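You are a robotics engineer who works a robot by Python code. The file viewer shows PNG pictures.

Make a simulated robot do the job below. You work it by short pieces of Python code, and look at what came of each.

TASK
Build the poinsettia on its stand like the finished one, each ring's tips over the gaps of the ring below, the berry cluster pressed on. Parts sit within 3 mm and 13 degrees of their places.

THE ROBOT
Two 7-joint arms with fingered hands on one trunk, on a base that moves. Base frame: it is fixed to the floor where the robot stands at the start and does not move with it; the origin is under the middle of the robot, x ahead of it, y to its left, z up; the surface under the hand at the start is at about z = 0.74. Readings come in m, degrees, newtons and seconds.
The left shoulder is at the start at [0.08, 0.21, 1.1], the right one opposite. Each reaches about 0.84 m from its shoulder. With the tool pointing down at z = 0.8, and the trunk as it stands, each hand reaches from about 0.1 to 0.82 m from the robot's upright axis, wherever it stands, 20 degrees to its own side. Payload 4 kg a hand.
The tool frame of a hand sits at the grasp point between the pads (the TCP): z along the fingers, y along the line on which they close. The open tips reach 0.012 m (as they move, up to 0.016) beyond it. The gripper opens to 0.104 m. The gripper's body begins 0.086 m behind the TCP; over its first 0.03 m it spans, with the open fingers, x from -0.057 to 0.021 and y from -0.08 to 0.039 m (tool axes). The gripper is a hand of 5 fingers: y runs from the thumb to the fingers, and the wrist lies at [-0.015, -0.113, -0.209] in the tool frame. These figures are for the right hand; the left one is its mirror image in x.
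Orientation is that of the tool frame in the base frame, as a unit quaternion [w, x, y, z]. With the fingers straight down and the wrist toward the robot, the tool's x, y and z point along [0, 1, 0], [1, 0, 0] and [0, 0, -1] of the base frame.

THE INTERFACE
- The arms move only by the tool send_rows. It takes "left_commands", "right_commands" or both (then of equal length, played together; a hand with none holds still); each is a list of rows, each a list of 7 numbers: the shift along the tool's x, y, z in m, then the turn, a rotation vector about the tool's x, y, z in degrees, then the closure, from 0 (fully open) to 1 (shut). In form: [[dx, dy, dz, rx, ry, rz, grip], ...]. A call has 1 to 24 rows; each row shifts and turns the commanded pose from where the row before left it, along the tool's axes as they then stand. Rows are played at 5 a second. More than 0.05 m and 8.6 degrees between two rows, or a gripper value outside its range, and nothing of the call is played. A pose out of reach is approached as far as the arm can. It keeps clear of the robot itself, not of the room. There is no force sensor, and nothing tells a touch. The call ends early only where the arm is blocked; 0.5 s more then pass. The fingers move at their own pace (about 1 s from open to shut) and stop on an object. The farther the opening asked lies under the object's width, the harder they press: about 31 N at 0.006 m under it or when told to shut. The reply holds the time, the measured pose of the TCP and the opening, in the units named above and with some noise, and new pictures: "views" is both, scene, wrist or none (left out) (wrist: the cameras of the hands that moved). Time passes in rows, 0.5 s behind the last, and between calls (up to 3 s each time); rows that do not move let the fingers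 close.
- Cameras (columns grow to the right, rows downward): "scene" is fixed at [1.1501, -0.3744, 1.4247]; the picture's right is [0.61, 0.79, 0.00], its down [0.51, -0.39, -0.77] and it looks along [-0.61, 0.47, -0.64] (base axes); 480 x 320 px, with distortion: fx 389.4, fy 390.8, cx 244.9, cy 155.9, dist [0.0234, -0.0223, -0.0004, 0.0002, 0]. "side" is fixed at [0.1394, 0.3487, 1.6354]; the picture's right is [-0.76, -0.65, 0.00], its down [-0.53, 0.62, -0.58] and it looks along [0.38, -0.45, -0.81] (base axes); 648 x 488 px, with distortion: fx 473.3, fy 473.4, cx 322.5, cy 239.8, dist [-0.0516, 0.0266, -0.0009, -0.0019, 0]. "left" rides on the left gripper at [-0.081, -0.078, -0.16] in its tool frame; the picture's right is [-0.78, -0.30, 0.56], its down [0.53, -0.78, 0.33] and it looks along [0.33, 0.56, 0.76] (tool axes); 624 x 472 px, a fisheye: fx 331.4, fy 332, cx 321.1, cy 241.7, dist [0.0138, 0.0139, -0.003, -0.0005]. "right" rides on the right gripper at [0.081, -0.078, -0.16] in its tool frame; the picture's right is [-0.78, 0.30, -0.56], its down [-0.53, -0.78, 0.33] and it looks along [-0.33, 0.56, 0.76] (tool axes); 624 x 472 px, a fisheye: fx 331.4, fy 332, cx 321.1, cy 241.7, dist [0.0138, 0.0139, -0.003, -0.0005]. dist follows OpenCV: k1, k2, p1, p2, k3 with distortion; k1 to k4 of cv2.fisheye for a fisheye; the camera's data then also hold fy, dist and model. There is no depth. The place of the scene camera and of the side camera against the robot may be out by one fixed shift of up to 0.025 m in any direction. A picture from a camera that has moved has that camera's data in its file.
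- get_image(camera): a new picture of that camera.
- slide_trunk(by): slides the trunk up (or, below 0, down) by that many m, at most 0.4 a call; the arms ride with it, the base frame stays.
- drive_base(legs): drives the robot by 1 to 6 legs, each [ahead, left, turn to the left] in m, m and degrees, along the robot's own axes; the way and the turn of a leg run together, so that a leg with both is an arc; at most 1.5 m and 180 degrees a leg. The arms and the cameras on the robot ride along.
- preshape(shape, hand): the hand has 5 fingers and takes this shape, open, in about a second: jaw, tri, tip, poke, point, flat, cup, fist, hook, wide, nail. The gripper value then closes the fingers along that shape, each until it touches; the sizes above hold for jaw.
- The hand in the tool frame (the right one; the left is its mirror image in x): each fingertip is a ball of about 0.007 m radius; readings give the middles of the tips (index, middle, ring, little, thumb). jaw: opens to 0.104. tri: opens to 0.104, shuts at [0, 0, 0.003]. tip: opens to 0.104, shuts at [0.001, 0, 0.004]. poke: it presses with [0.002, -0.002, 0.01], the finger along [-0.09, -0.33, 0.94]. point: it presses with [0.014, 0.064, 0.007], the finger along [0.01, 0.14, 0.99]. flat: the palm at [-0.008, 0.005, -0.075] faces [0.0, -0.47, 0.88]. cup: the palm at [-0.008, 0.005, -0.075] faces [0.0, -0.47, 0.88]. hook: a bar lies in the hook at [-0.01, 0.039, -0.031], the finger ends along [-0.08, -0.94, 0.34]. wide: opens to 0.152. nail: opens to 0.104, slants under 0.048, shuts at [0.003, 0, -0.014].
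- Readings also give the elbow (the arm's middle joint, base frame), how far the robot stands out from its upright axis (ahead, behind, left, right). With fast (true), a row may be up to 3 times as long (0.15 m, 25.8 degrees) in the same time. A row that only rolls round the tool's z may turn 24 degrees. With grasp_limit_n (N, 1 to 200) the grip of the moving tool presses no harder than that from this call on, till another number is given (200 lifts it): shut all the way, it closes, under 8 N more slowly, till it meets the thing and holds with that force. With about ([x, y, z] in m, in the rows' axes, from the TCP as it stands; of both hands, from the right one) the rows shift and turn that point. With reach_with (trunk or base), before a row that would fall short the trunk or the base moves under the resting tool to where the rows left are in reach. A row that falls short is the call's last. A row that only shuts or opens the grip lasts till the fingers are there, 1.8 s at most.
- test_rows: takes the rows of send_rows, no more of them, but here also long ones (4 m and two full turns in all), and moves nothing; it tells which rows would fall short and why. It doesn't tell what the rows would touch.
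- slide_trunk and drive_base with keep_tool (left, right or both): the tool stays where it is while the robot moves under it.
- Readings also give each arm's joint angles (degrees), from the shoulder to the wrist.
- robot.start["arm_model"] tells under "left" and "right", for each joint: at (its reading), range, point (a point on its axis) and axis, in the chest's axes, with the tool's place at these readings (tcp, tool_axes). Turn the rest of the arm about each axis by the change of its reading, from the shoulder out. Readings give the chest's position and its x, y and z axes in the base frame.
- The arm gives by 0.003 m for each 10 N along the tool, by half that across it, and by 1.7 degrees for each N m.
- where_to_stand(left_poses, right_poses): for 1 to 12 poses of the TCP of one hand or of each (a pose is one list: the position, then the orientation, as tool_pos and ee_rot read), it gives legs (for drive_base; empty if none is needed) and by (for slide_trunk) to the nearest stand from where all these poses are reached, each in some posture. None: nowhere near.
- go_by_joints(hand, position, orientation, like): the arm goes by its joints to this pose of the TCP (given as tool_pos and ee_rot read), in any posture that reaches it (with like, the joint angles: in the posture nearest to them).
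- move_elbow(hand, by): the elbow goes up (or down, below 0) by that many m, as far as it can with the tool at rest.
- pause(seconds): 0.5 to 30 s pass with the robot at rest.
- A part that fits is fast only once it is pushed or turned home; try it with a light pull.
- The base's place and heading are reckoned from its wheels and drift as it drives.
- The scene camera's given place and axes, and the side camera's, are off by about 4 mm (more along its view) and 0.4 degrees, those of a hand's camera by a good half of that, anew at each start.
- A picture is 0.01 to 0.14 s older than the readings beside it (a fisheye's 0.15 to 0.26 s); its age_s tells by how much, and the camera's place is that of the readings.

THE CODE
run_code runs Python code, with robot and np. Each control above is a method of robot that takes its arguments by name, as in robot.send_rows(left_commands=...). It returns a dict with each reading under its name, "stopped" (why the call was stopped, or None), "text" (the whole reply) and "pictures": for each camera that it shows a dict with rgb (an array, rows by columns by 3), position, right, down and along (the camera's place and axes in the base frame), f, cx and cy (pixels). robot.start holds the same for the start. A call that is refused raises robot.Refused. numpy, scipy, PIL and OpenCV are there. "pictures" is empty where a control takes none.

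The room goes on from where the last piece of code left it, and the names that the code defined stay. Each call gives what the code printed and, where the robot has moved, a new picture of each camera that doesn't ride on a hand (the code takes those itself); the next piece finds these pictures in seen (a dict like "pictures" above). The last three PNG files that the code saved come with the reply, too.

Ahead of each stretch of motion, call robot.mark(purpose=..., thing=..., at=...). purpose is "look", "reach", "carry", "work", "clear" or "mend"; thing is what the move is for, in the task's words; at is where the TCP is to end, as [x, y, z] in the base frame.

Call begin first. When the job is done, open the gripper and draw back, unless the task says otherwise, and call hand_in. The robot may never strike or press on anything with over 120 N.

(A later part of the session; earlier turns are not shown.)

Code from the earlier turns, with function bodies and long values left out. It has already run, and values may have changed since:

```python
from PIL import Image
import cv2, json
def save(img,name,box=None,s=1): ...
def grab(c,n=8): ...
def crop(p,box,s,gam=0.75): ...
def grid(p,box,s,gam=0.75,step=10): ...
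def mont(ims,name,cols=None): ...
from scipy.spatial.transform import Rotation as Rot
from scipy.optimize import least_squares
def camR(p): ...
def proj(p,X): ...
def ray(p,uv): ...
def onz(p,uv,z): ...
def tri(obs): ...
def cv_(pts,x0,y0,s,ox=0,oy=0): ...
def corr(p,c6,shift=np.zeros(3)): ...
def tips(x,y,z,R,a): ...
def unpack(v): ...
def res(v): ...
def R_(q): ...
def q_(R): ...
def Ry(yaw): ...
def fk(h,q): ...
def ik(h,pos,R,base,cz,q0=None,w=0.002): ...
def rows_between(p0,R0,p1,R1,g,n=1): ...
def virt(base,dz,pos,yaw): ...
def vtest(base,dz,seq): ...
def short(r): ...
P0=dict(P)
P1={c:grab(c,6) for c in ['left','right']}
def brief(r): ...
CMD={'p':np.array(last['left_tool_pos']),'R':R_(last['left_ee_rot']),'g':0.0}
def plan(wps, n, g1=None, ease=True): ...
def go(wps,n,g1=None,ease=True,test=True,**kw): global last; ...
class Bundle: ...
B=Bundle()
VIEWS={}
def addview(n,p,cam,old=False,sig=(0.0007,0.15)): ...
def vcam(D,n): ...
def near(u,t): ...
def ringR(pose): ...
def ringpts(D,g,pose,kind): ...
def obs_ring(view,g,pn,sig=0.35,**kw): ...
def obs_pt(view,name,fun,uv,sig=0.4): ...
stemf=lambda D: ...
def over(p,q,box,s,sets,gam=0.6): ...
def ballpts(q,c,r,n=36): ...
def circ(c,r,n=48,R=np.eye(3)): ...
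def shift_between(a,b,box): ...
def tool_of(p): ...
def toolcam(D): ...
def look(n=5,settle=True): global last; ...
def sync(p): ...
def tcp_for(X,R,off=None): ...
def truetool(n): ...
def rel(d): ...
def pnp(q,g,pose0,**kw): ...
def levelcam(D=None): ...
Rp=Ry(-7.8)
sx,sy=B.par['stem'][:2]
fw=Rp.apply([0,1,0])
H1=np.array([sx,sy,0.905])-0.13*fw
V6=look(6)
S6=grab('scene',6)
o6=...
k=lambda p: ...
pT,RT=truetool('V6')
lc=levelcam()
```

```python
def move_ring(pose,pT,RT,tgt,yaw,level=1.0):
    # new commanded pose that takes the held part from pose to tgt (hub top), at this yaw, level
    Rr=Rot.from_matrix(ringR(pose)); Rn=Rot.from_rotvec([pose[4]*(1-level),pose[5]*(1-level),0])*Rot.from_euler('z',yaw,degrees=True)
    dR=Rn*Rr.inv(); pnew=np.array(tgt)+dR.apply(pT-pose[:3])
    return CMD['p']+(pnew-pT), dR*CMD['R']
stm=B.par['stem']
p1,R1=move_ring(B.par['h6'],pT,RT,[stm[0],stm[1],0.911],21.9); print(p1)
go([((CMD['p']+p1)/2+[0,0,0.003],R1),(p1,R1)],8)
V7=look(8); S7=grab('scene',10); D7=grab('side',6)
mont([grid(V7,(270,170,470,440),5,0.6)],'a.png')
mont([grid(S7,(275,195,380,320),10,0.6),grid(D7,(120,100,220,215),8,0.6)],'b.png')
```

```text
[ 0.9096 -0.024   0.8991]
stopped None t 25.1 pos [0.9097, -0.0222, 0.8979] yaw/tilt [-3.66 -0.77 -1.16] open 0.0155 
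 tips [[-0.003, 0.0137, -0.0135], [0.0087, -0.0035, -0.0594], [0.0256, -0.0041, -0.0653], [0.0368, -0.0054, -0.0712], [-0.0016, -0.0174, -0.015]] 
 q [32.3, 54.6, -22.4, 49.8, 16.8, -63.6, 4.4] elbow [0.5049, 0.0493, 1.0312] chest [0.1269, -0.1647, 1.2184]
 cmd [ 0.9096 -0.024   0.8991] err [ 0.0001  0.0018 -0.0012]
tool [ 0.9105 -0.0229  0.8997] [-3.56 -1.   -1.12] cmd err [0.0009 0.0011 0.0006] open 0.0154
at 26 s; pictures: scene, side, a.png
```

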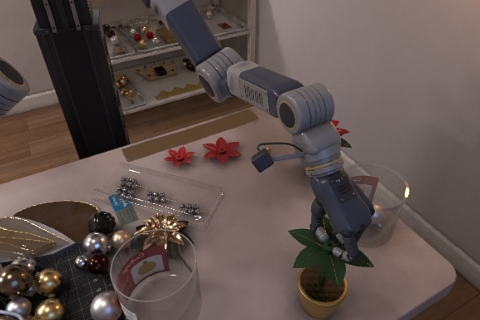

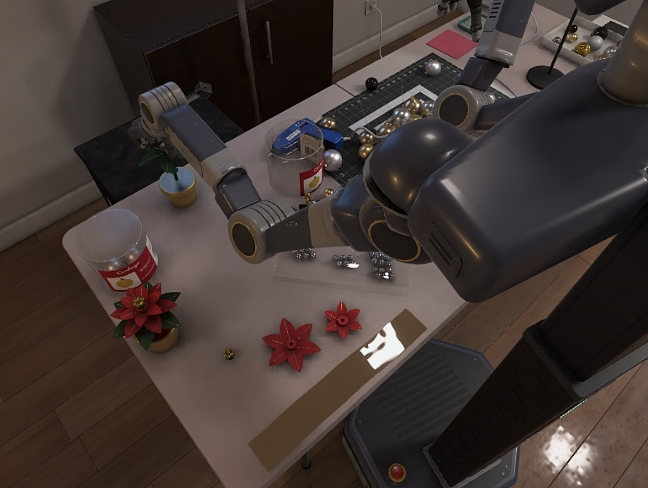

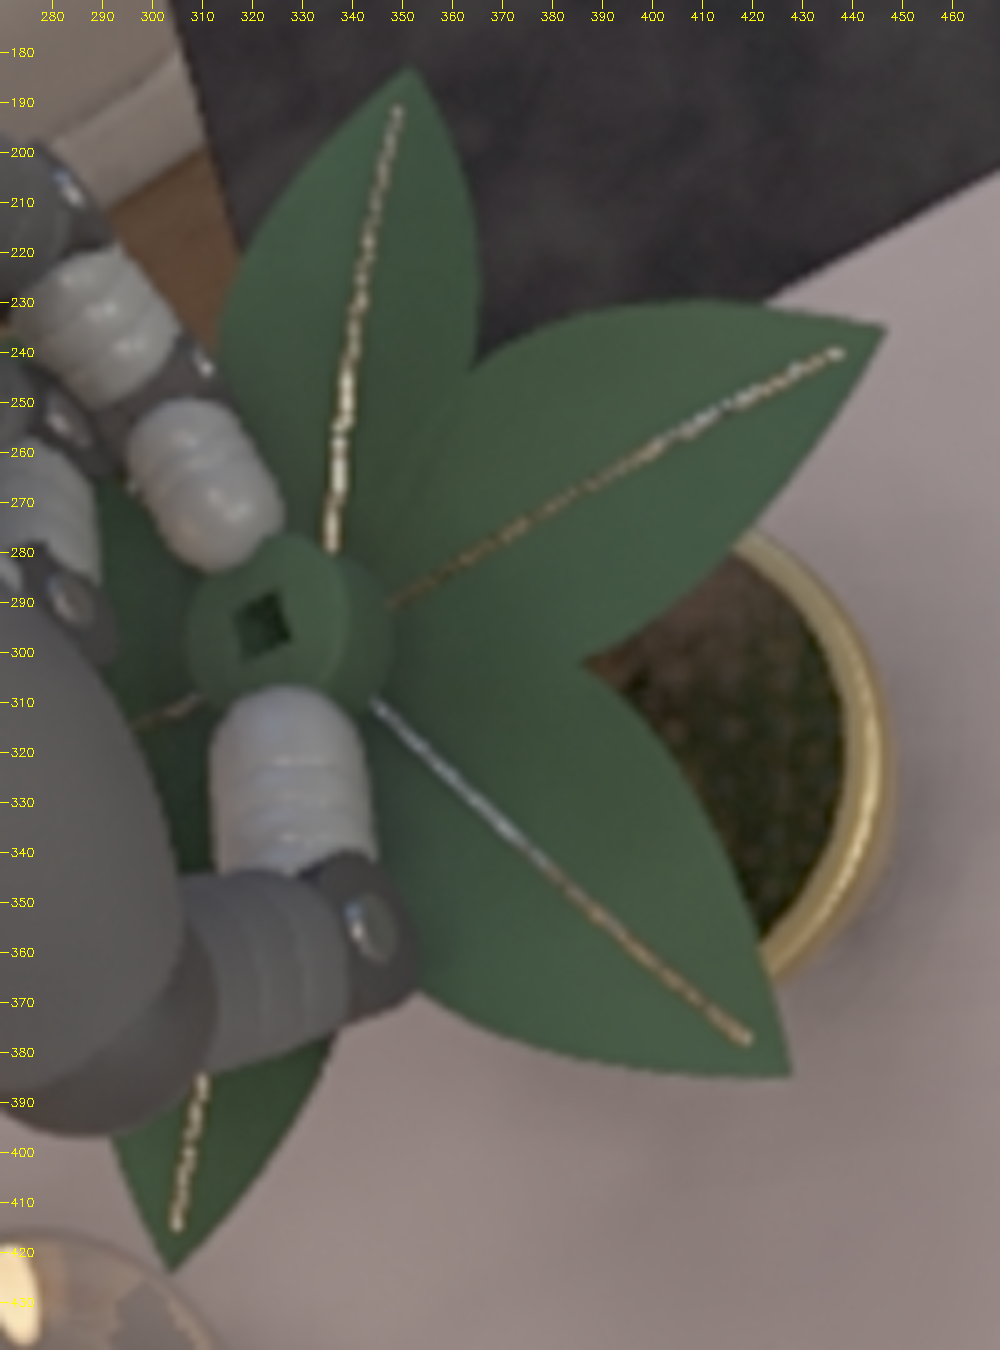

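View /workdir/runs/start0/b.png

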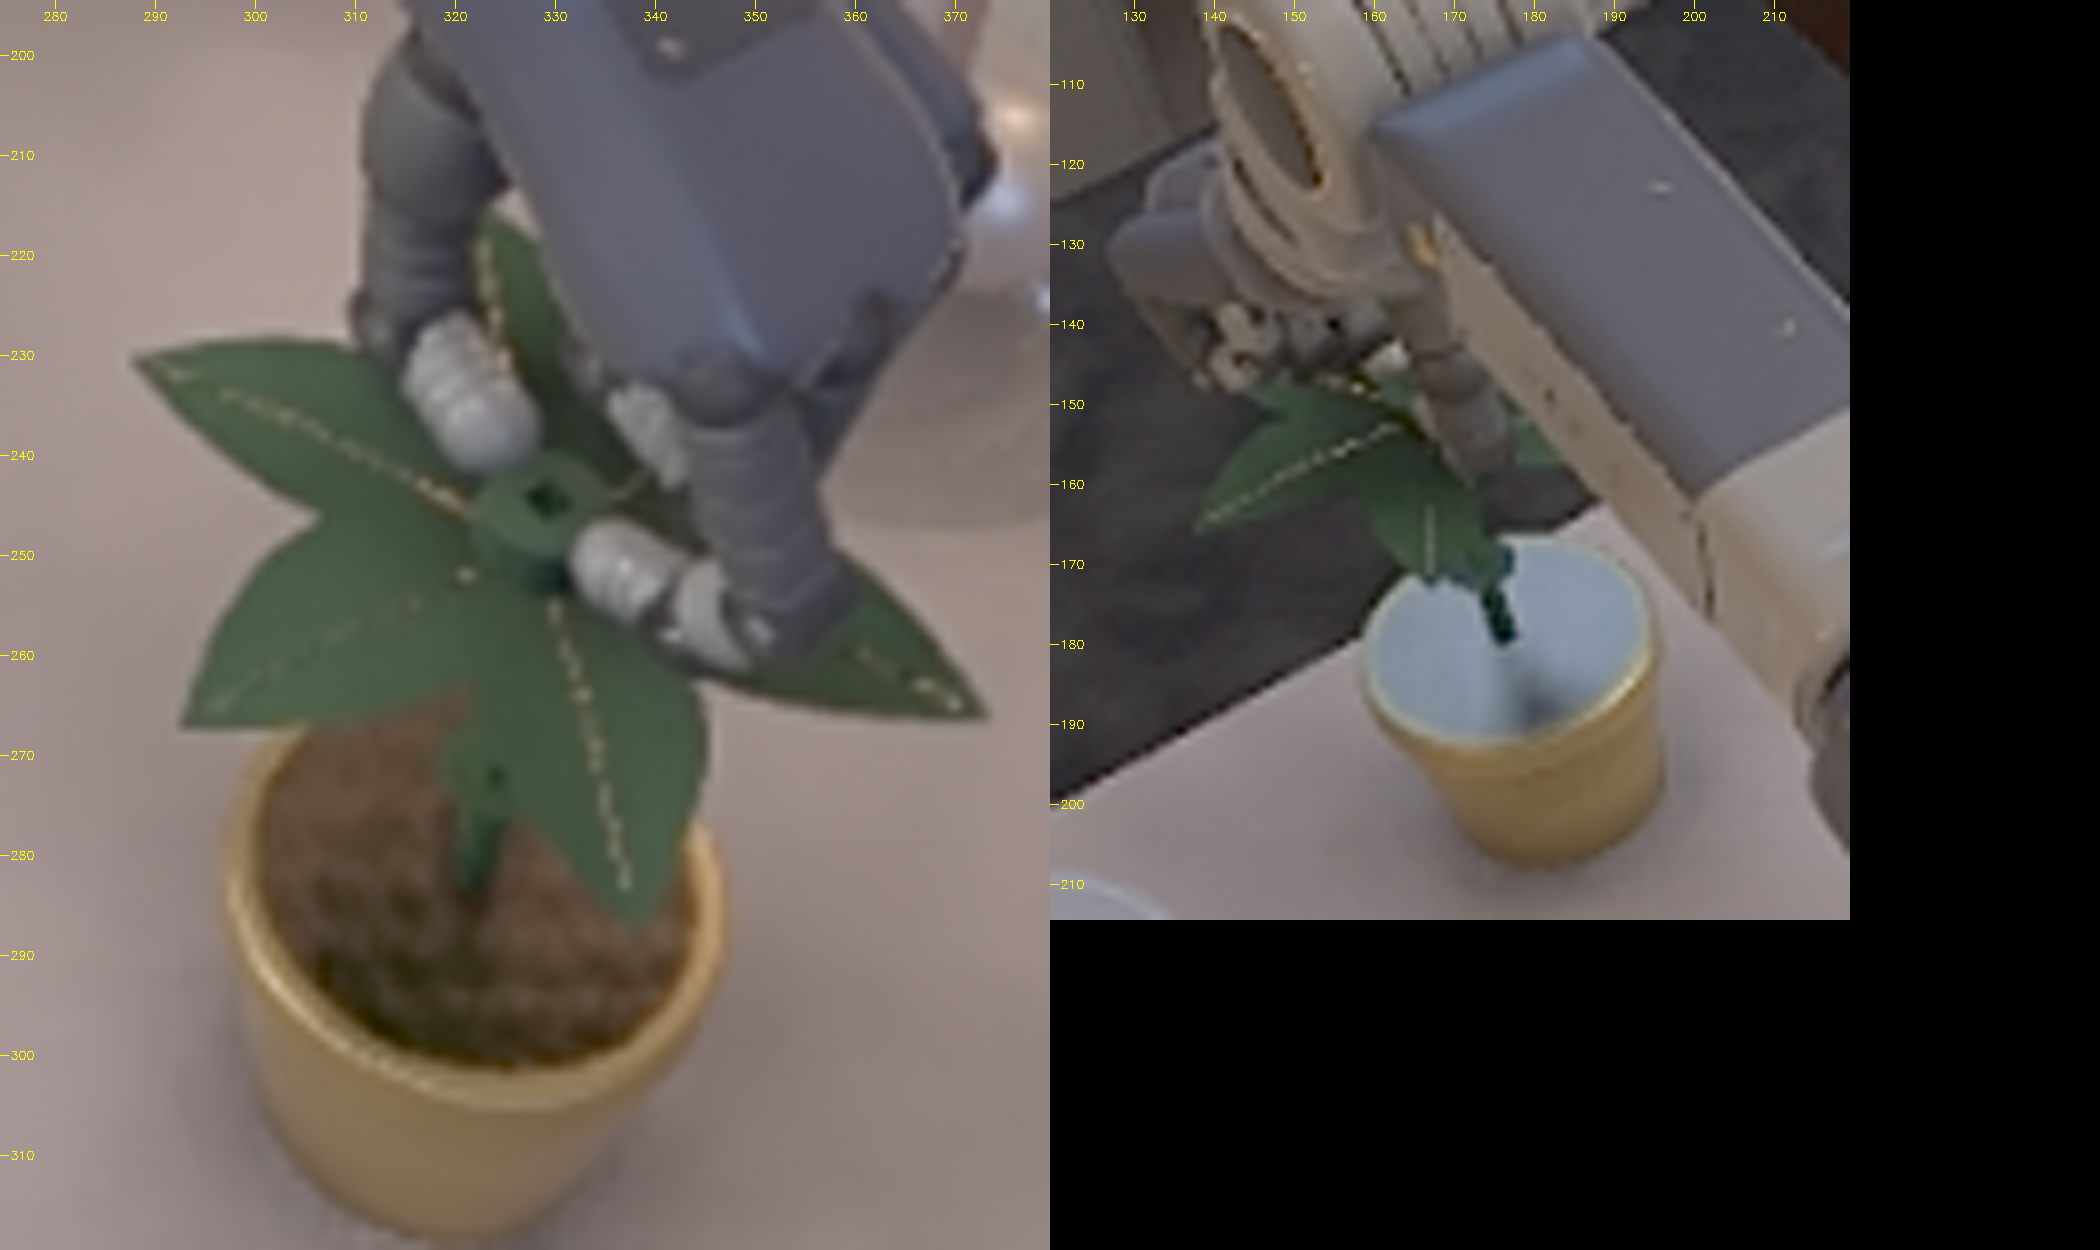

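```python
from scipy.ndimage import map_coordinates, gaussian_filter1d
def edges(p,u,nrm,w=2.5,feat=None,minc=8):
    s=np.arange(-w-1.5,w+1.51,0.1); out=[]
    img=p['rgbf']
    F=img@np.array(feat,np.float32) if feat is not None else None
    for a,n in zip(u,nrm):
        xy=a+np.outer(s,n)
        if xy.min()<1 or xy[:,0].max()>img.shape[1]-2 or xy[:,1].max()>img.shape[0]-2: out.append(np.nan); continue
        x0,y0=np.maximum(np.floor(xy.min(0)).astype(int)-4,0); x1,y1=np.ceil(xy.max(0)).astype(int)+5
        pr=map_coordinates(F[y0:y1,x0:x1],[xy[:,1]-y0,xy[:,0]-x0],order=3,mode='nearest')
        g=gaussian_filter1d(pr,4,order=1)*10; m=np.abs(s)<=w; i=np.argmax(np.where(m,g,-1e9))
        out.append(s[i] if (g[i]>minc and abs(s[i])<w-0.15) else np.nan)
    return np.array(out)
def soilf(D,t): return np.c_[D['stem'][0]+D['soil'][0]*np.cos(t),D['stem'][1]+D['soil'][0]*np.sin(t),D['soil'][1]+0*t]
B.add('soil',[0.037,0.806])
def obs_soil(view,keep=lambda u:np.ones(len(u),bool),w=2.5,sig=0.6):
    q=vcam(B.par,view); t=np.radians(np.arange(0,360,6.)); u=proj(q,soilf(B.par,t)); d=proj(q,soilf(B.par,t+0.01))-u
    n=np.c_[d[:,1],-d[:,0]]; n/=np.linalg.norm(n,axis=1,keepdims=True); n*=np.sign(np.sum(n*(u-u.mean(0)),1))[:,None]
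    e=edges(VIEWS[view][0],u,n,w,feat=[0.5,0.8,-0.6],minc=4); m=np.isfinite(e)&keep(u)
    t,n,o=t[m],n[m],(u+n*e[:,None])[m]
    B.fs[:]=[f for f in B.fs if f[0]!=view+':soil']
    B.fs.append((view+':soil',lambda D:np.sum((proj(vcam(D,view),soilf(D,t))-o)*n,1)/sig)); return o
def dots(p,box,s,pts,gam=0.6,col=(0,255,255)):
    a=grid(p,box,s,gam)
    for x,y in pts: cv2.circle(a,(int(round((x-box[0]+0.5)*s*16)),int(round((y-box[1]+0.5)*s*16))),24,col,-1,cv2.LINE_AA,4)
    return a
addview('V7',V7,'left',sig=(0.0009,0.12)); addview('S7',S7,'scene',True)
B.add('h7',[0.910,-0.0237,0.911,22,0,0])
k=lambda p:cv_(p,270,170,5)
obs_ring('V7','G','h7',tips=k([(410,63),(890,328),(794,1078),(169,1275)]),val=k([(471,372),(580,662)]),corn=k([(276,589),(293,636),(250,658),(234,610)]))
k=lambda p:cv_(p,275,195,10)
obs_ring('S7','G','h7',hole=k([(547,497)]),tips=k([(130,359),(179,729),(636,928),(991,718)]),val=k([(323,514),(470,686),(701,679)]))
k=lambda p:cv_(p,120,100,8,1050)
addview('D7',D7,'side',True); obs_ring('D7','G','h7',sig=0.6,tips=k([(1192,535)]))
for it in range(2):
    o1=obs_soil('V6',lambda u:((u[:,0]>366)|(u[:,1]<180)|((u[:,0]<314)&(u[:,1]>200)&(u[:,1]<228))))
    o2=obs_soil('V7',lambda u:(u[:,0]>423)&(u[:,1]>283)&(u[:,1]<354))
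    o3=obs_soil('L1',lambda u:~((u[:,0]<344)&(u[:,1]<300)&(u[:,1]>291)))
    o4=obs_soil('scene0',lambda u:~((u[:,0]>321)&(u[:,0]<331)&(u[:,1]<270)))
    B.solve(quiet=it==0)
B.show('stem','soil','h7','v_V7'); print('offset',B.par['h7'][:2]-B.par['stem'][:2],'tilt',np.degrees(B.par['h7'][4:]))
mont([dots(V6,(300,160,400,250),7,o1),dots(V7,(390,270,460,370),7,o2),dots(P1['left'],(325,270,395,335),9,o3),dots(P0['scene'],(290,250,355,315),9,o4)],'a.png',2)
```

```text
rms {'scene0:t_S': 1.1, 'scene0:t_M': 0.7, 'scene0:t_G': 0.5, 'side0:t_G': 1.3, 'side0:t_M': 1.8, 'side0:t_S': 0.9, 'left0:t_G': 0.6, 'left0:t_M': 0.5, 'right0:t_S': 0.3, 'right0:t_M': 0.5, 'scene0:stem': 0.4, 'scene0:berry': 0.1, 'side0:stem': 0.3, 'side0:berry': 0.6, 'left0:stem': 0.7, 'left0:berry': 0.4, 'right0:stem': 0.6, 'V1:t_G': 1.1, 'V1:t_M': 0.7, 'fing': 0.2, 'V2:t_G': 1.0, 'fing2': 0.4, 'V6:stem': 0.4, 'L1:stem': 0.9, 'S6:stem': 0.8, 'V6:h6': 1.5, 'S6:h6': 1.1, 'V7:h7': 1.1, 'S7:h7': 1.0, 'D7:h7': 1.3, 'V6:soil': 0.3, 'V7:soil': 0.3, 'L1:soil': 0.6, 'scene0:soil': 0.9}
stem [ 0.9103 -0.0242  0.8886  0.8383  0.8054] +- [0.0011 0.0009 0.0013 0.0014 0.0014]
soil [0.0396 0.8071] +- [0.0001 0.0014]
h7 [ 0.9091 -0.024   0.912  22.7896 -0.     -0.0115] +- [0.0011 0.0009 0.0013 0.182  0.0051 0.0049]
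v_V7 [-0.0004  0.0005  0.     -0.0015 -0.0002  0.003 ] +- [0.0006 0.0006 0.0007 0.002  0.002  0.0024]
offset [-0.0013  0.0002] tilt [-0.0017 -0.6587]
at 26 s; pictures: a.png
```

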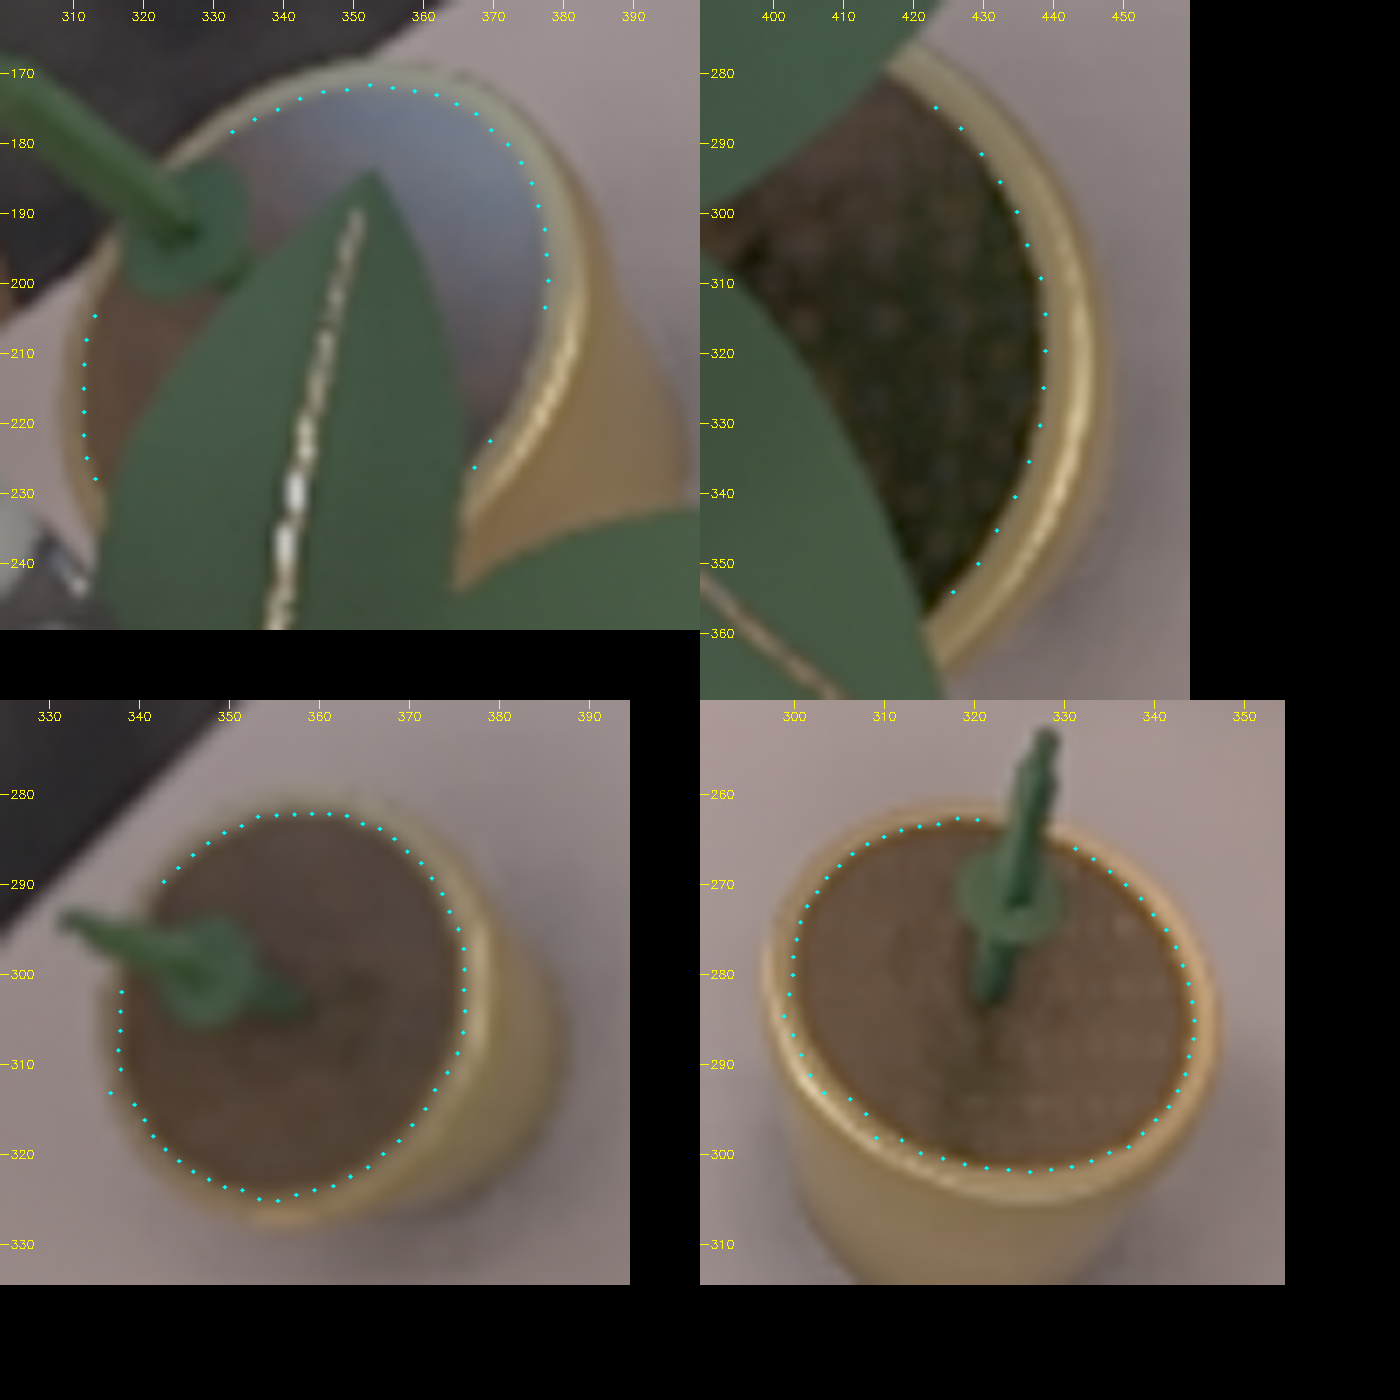

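```python
go([(CMD['p']+[0.0012,-0.0002,-0.005],CMD['R']),(CMD['p']+[0.0012,-0.0002,-0.014],CMD['R'])],4)
V8=look(5); S8=grab('scene',8)
print('ring shift in hand',shift_between(V7['rgbf'],V8['rgbf'],(335,255,385,345)))
mont([grid(V8,(270,170,470,440),4,0.6),grid(S8,(275,205,380,320),9,0.6)],'a.png')
```

```text
stopped None t 27.3 pos [0.912, -0.0235, 0.8852] yaw/tilt [-3.66 -0.86 -1.08] open 0.0155 
 tips [[-0.003, 0.0137, -0.0135], [0.0087, -0.0035, -0.0594], [0.0256, -0.0041, -0.0653], [0.0368, -0.0054, -0.0712], [-0.0021, -0.018, -0.0145]] 
 q [32.0, 53.9, -22.4, 48.0, 16.6, -61.0, 4.1] elbow [0.4996, 0.0466, 1.0269] chest [0.1267, -0.1646, 1.2184]
 cmd [ 0.9108 -0.0242  0.8851] err [0.0012 0.0007 0.0001]
tool [ 0.912  -0.022   0.8848] [-3.55 -0.99 -1.09] cmd err [ 0.0012  0.0022 -0.0003] open 0.0155
ring shift in hand [ 0.4043 -2.116 ]
at 28 s; pictures: scene, side, a.png
```

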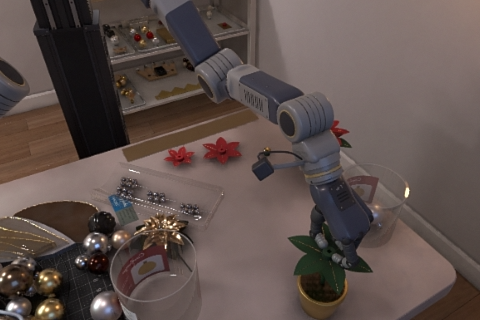

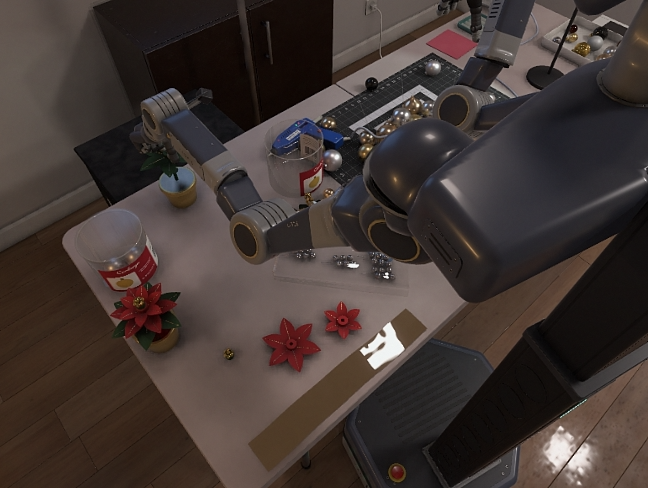

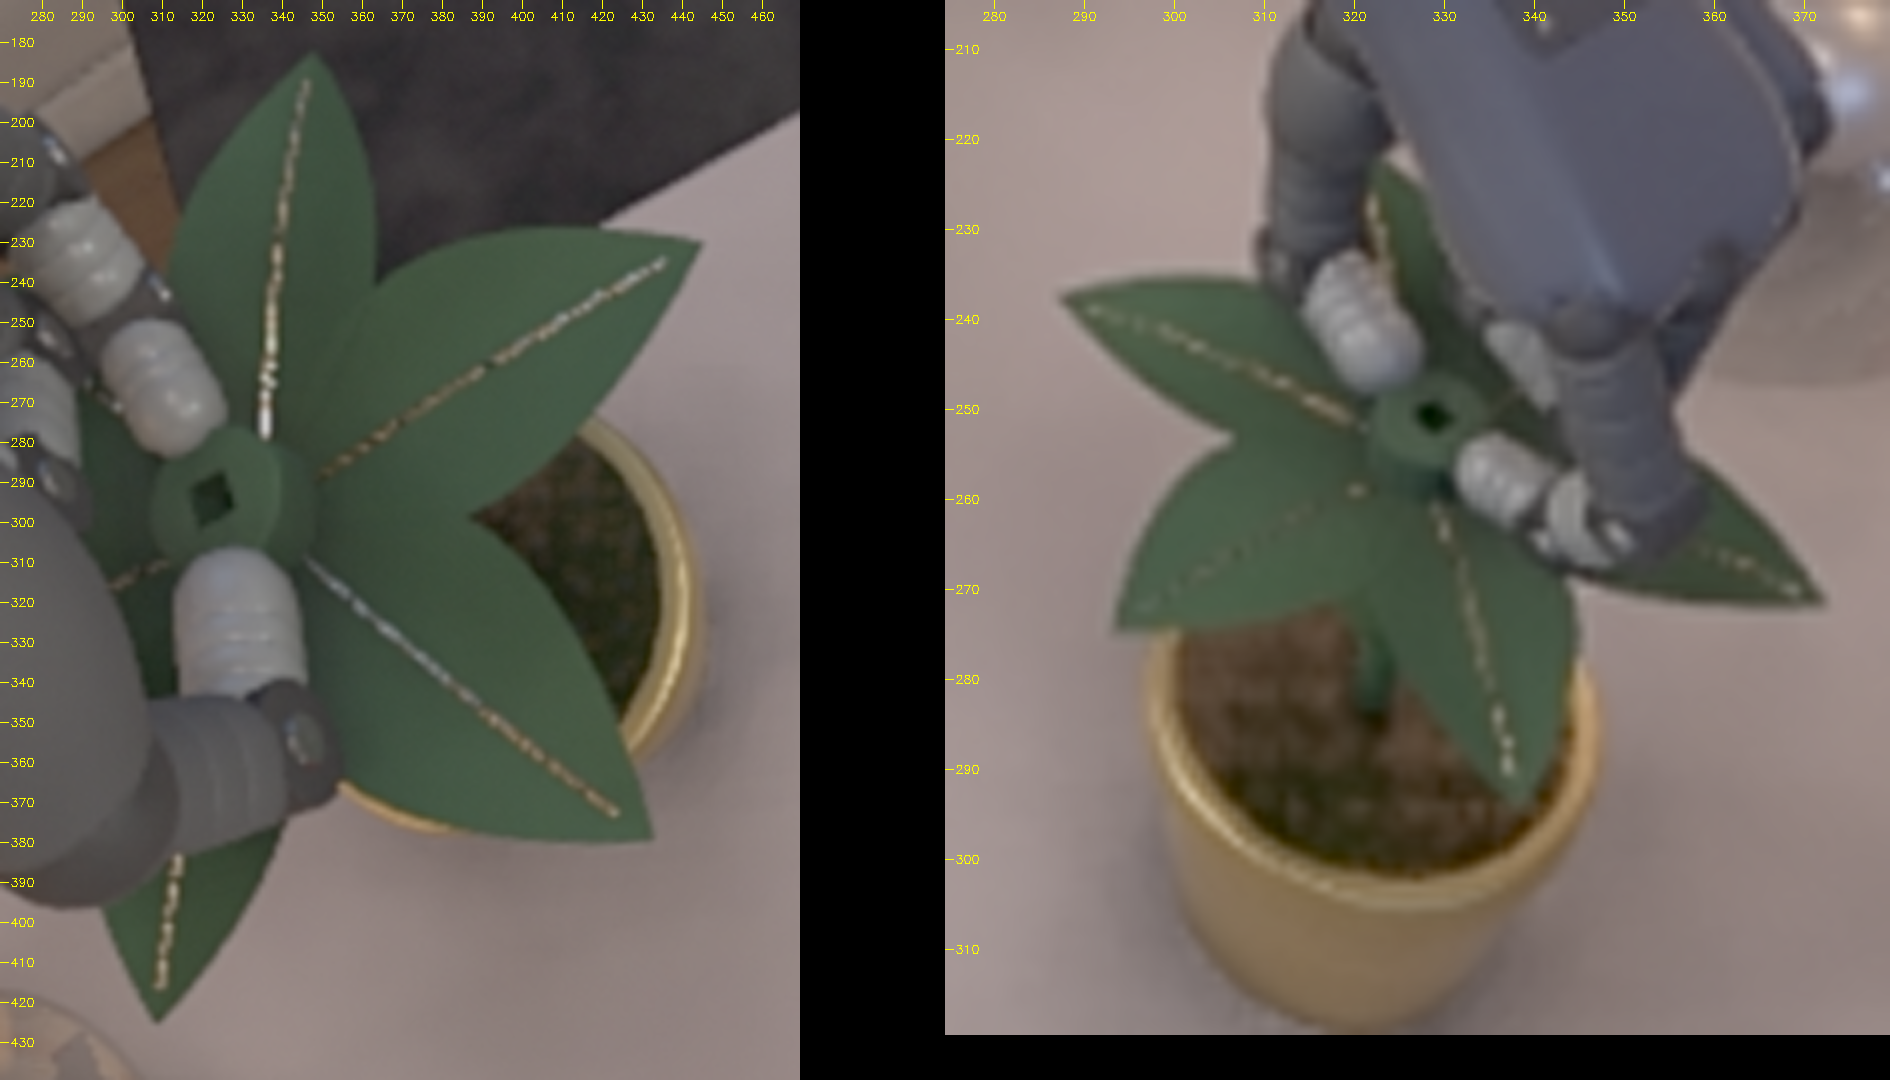

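```python
go([(CMD['p']+[0,0,-0.018],CMD['R'])],4)
V9=look(5); S9=grab('scene',8)
print('ring shift in hand',shift_between(V8['rgbf'],V9['rgbf'],(335,255,385,345)),'pot',shift_between(S7['rgbf'],S9['rgbf'],(296,296,330,319)))
mont([grid(V9,(270,170,470,440),4,0.6),grid(S9,(275,205,380,320),9,0.6)],'a.png')
```

```text
stopped None t 29.1 pos [0.9126, -0.0231, 0.8766] yaw/tilt [-3.66 -1.58 -1.19] open 0.0168 
 tips [[-0.0032, 0.015, -0.0131], [0.0087, -0.0035, -0.0594], [0.0256, -0.0041, -0.0653], [0.0368, -0.0054, -0.0712], [-0.0007, -0.018, -0.0159]] 
 q [31.7, 53.6, -22.2, 46.1, 16.7, -58.5, 3.6] elbow [0.5011, 0.0472, 1.0263] chest [0.122, -0.1645, 1.2195]
 cmd [ 0.9108 -0.0242  0.8671] err [0.0018 0.0011 0.0095]
tool [ 0.9128 -0.0241  0.8739] [-3.71 -1.44 -1.08] cmd err [0.002  0.0001 0.0068] open 0.017
ring shift in hand [-1.7665  2.7708] pot [0.178 1.346]
at 30 s; pictures: scene, side, a.png
```

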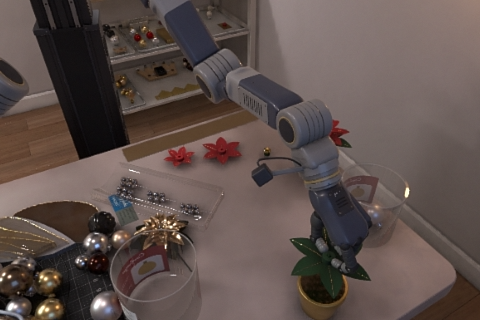

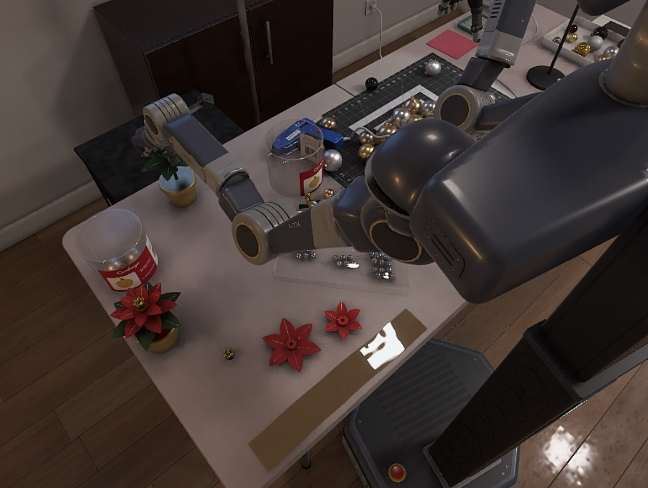

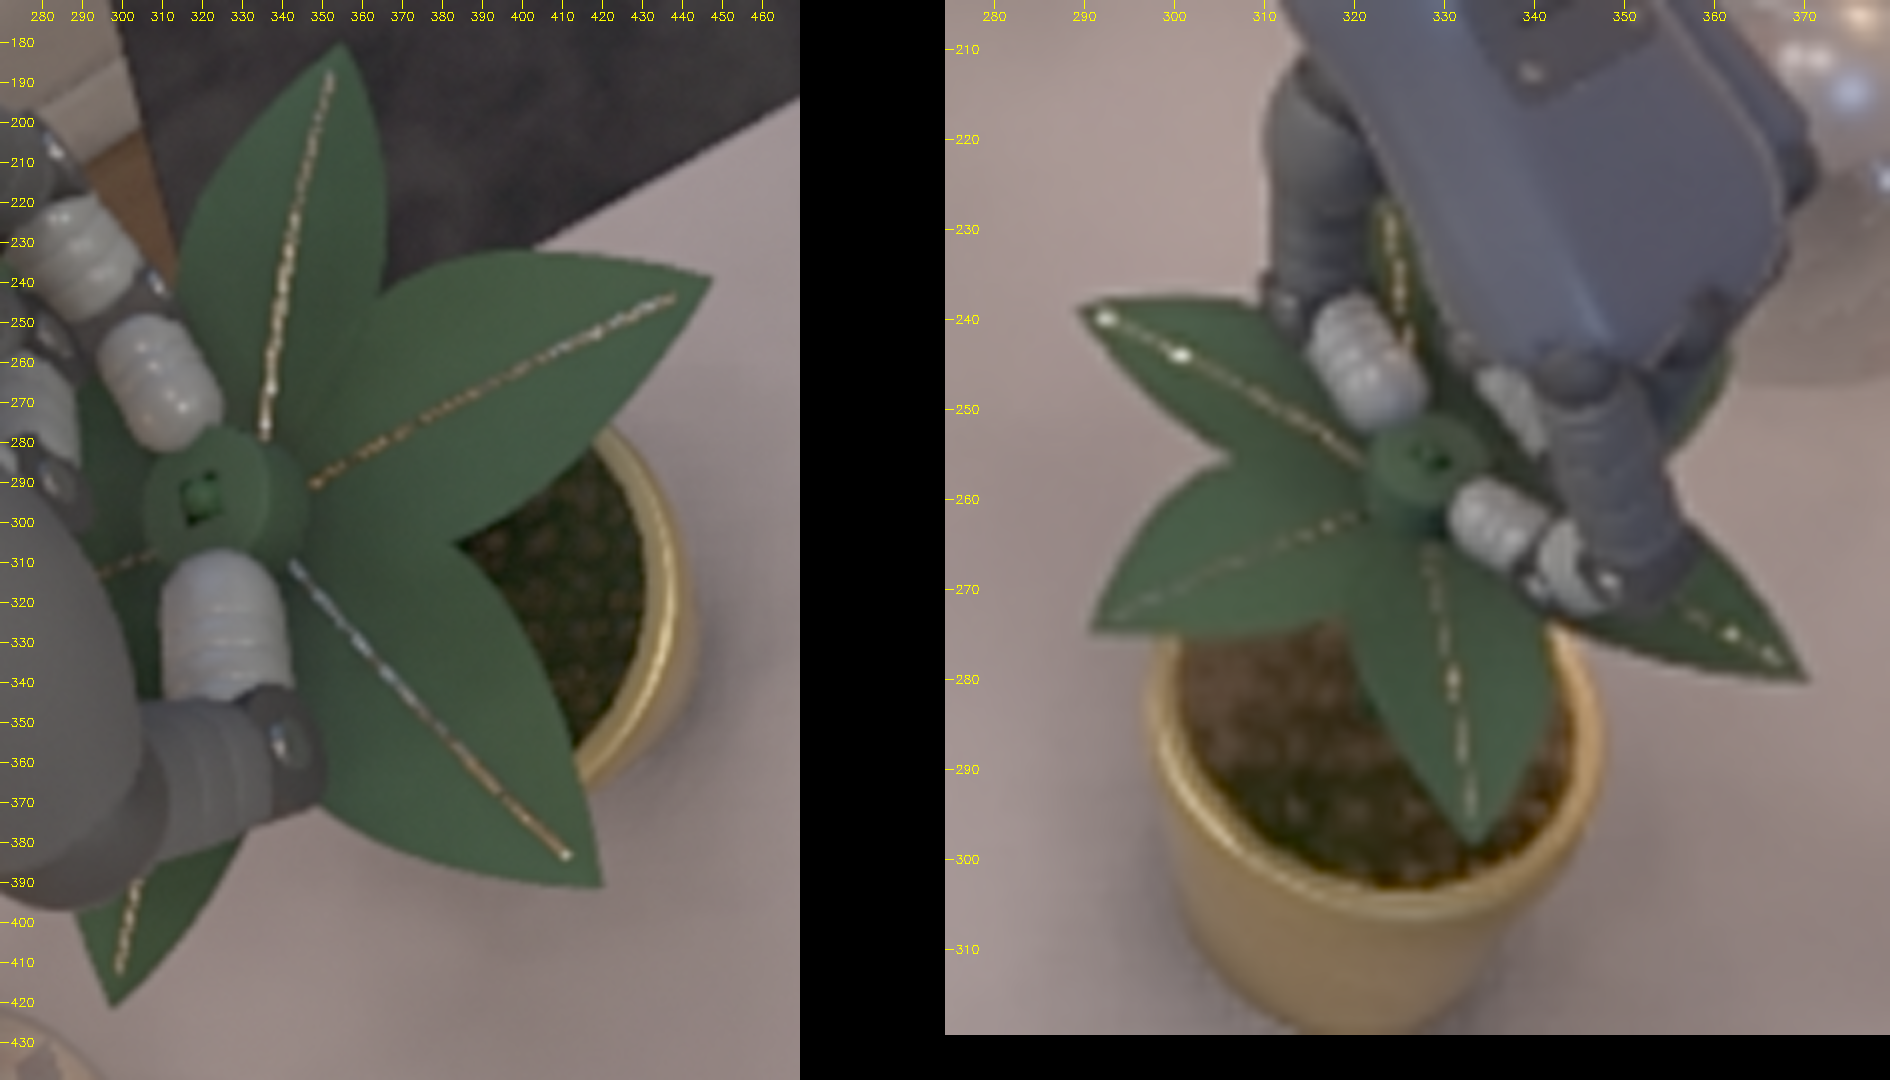

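```python
def rect(view,z0=0.825,z1=0.897,w=0.014,res=0.0001,gain=None):
    q=vcam(B.par,view); p=VIEWS[view][0]; c=np.r_[B.par['stem'][:2],0]
    d=c-q['position']; az=np.arctan2(d[1],d[0]); a=np.array([np.sin(az),-np.cos(az),0])
    xs=np.arange(-w,w,res); zs=np.arange(z1,z0,-res)
    X=c+xs[None,:,None]*a+zs[:,None,None]*np.array([0,0,1.])
    u=proj(q,X.reshape(-1,3)).reshape(len(zs),len(xs),2).astype(np.float32)
    im=cv2.remap(p['rgbf'],u[...,0],u[...,1],cv2.INTER_LANCZOS4)
    return im,np.degrees(az),xs,zs
ims=[];prof={}
for v in ['V6','L1','left0','right0','scene0','S6','side0']:
    im,az,xs,zs=rect(v); m=(zs<0.872)&(zs>0.852); prof[v]=im[m].mean(0)
    g=np.median(im[m][:,130:150,1]); a=np.clip(im*(130/g),0,255).astype(np.uint8).copy()
    cv2.putText(a,f'{v} az {az:.0f}',(5,15),0,0.5,(255,255,0),1); ims.append(a); print(v,az)
mont(ims,'a.png')
W=np.full((700,1400,3),255,np.uint8)
for j,v in enumerate(['V6','L1','left0','right0','scene0','side0']):
    ox,oy=(j%3)*460,(j//3)*350
    for mm in range(-7,8): cv2.line(W,(ox+230+mm*30,oy),(ox+230+mm*30,oy+330),(220,220,220) if mm else (150,150,150),1)
    for ch,col in enumerate([(255,0,0),(0,160,0),(0,0,255)]):
        m=np.abs(xs)<0.0072; pts=np.c_[ox+230+xs[m]*30000,oy+330-prof[v][m,ch]*3.2].astype(np.int32); cv2.polylines(W,[pts],False,col,1,cv2.LINE_AA)
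    cv2.putText(W,v,(ox+10,oy+20),0,0.6,(0,0,0),1)
Image.fromarray(W).save('b.png')
```

```text
V6 12.449704986883713
L1 20.70237719251263
left0 -28.77685143351762
right0 12.198419420220763
scene0 123.15277324083178
S6 123.14136090225678
side0 -25.098527356148047
at 30 s; pictures: a.png, b.png
```

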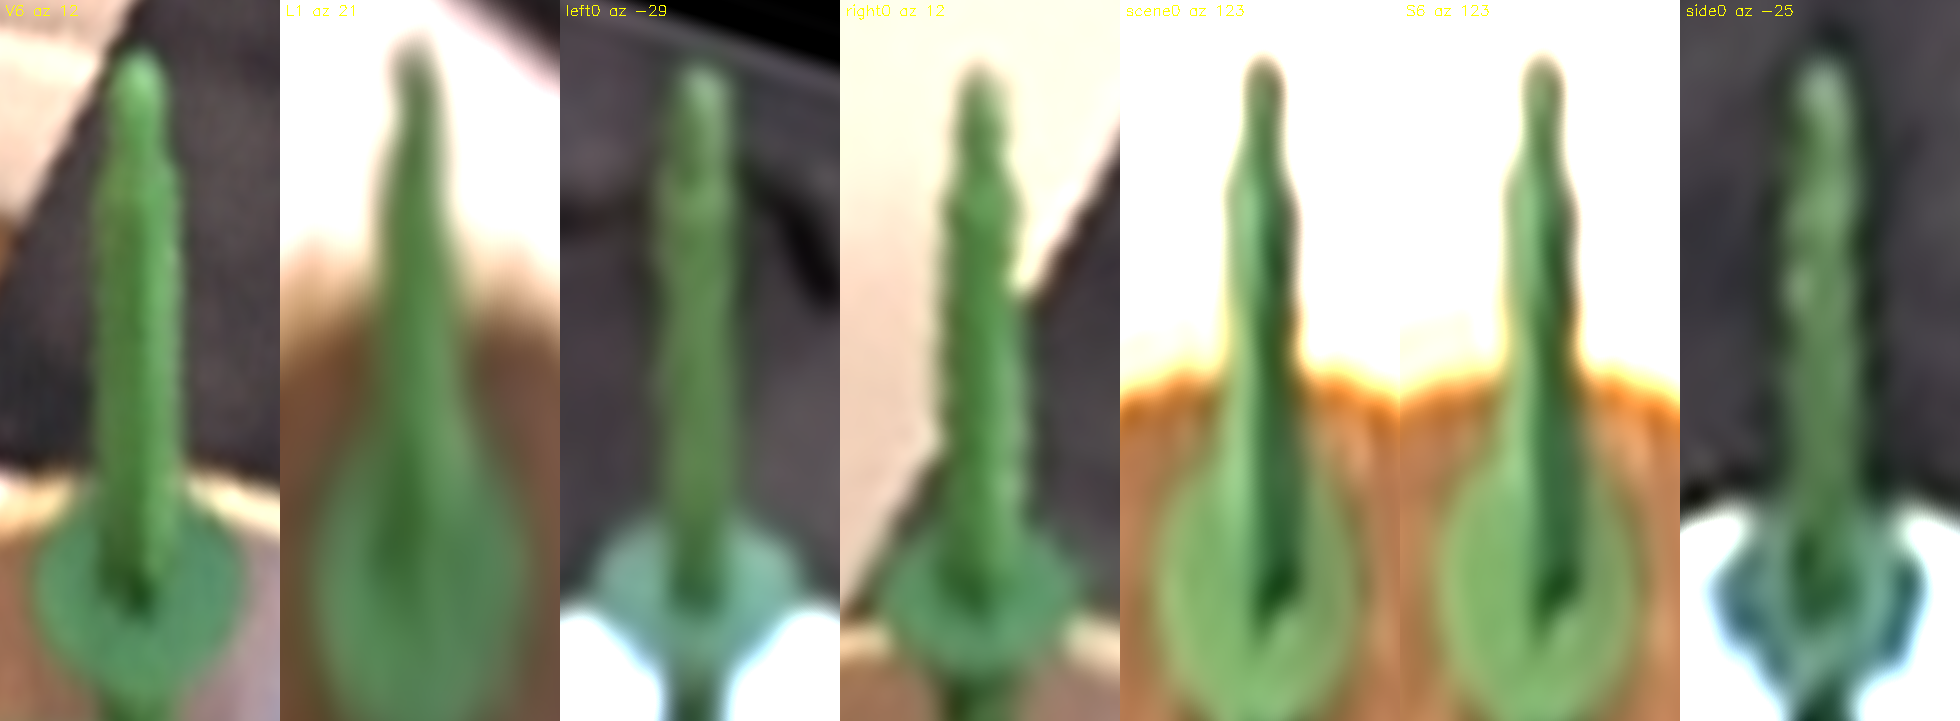

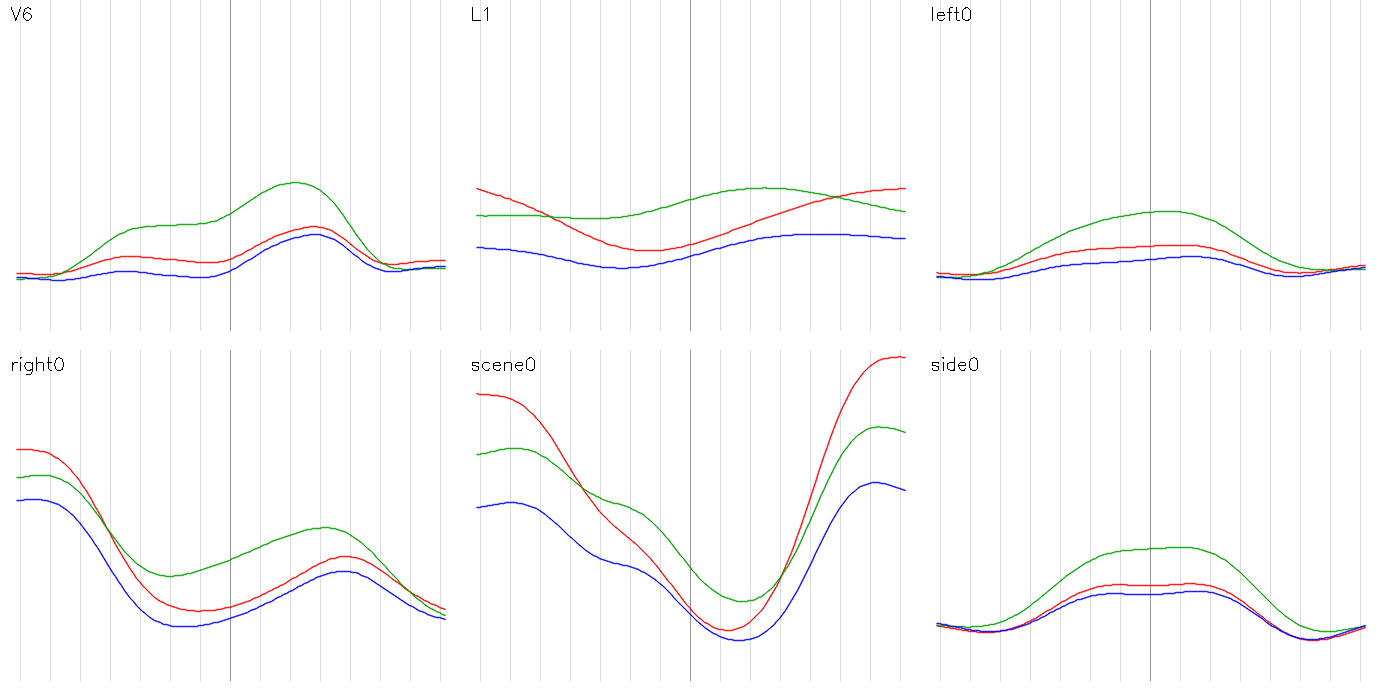

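```python
from scipy.special import erf
# blurred two-face profile of the post in the close view
m=np.abs(xs)<0.0068; x=xs[m]*1000; Y=prof['V6'][m]
def st_(x,s): return 0.5*(1+erf(x/(s*2**.5)))
def fprof(v):
    A=np.c_[1-st_(x-v[0],v[3]),st_(x-v[0],v[3])-st_(x-v[1],v[3]),st_(x-v[1],v[3])-st_(x-v[2],v[3]),st_(x-v[2],v[3])]
    return (A@np.linalg.lstsq(A,Y,rcond=None)[0]-Y).ravel()
o=least_squares(fprof,[-4.3,0.5,4,0.7]); wl,wr=o.x[1]-o.x[0],o.x[2]-o.x[1]
print(o.x,'side',np.hypot(wl,wr),'face azimuth',(192.45-np.degrees(np.arctan2(wr,wl)))%90)
def spin(deg,hub_t,d=(0,0,0)):
    c=CMD['p']+CMD['R'].apply(hub_t); dR=Rot.from_euler('z',deg,degrees=True)
    return (c+dR.apply(CMD['p']-c)+np.array(d),dR*CMD['R'])
robot.mark(purpose='carry',thing='green ring',at=[0.911,-0.024,0.84])
hub_t=np.array([-0.0015,-0.0007,-0.012])
go([spin(1,hub_t,(0.0003,0,0.009)),spin(15,hub_t,(0.0003,0,0.0115))],5)
V10=look(5); S10=grab('scene',8)
print('pot',shift_between(S7['rgbf'],S10['rgbf'],(296,296,330,319)))
mont([grid(V10,(270,170,470,440),4,0.6),grid(S10,(275,205,380,320),9,0.6)],'a.png')
```

```text
[-4.4946  0.9384  3.9828  0.8091] side 6.2278131451504555 face azimuth 73.18603152481953
stopped None t 30.9 pos [0.9128, -0.0219, 0.8773] yaw/tilt [11.27 -1.08 -1.03] open 0.0157 
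 tips [[-0.0035, 0.0144, -0.0132], [0.0087, -0.0035, -0.0594], [0.0256, -0.0041, -0.0653], [0.0368, -0.0054, -0.0712], [-0.0008, -0.018, -0.0152]] 
 q [29.6, 53.5, -24.5, 47.7, 5.5, -62.6, 25.1] elbow [0.5029, 0.0355, 1.0231] chest [0.1255, -0.1632, 1.219]
 cmd [ 0.9107 -0.0239  0.8786] err [ 0.0021  0.002  -0.0013]
tool [ 0.9123 -0.0224  0.8772] [11.29 -1.18 -1.08] cmd err [ 0.0016  0.0015 -0.0014] open 0.0157
pot [1.2912 0.9978]
at 31 s; pictures: scene, side, a.png
```

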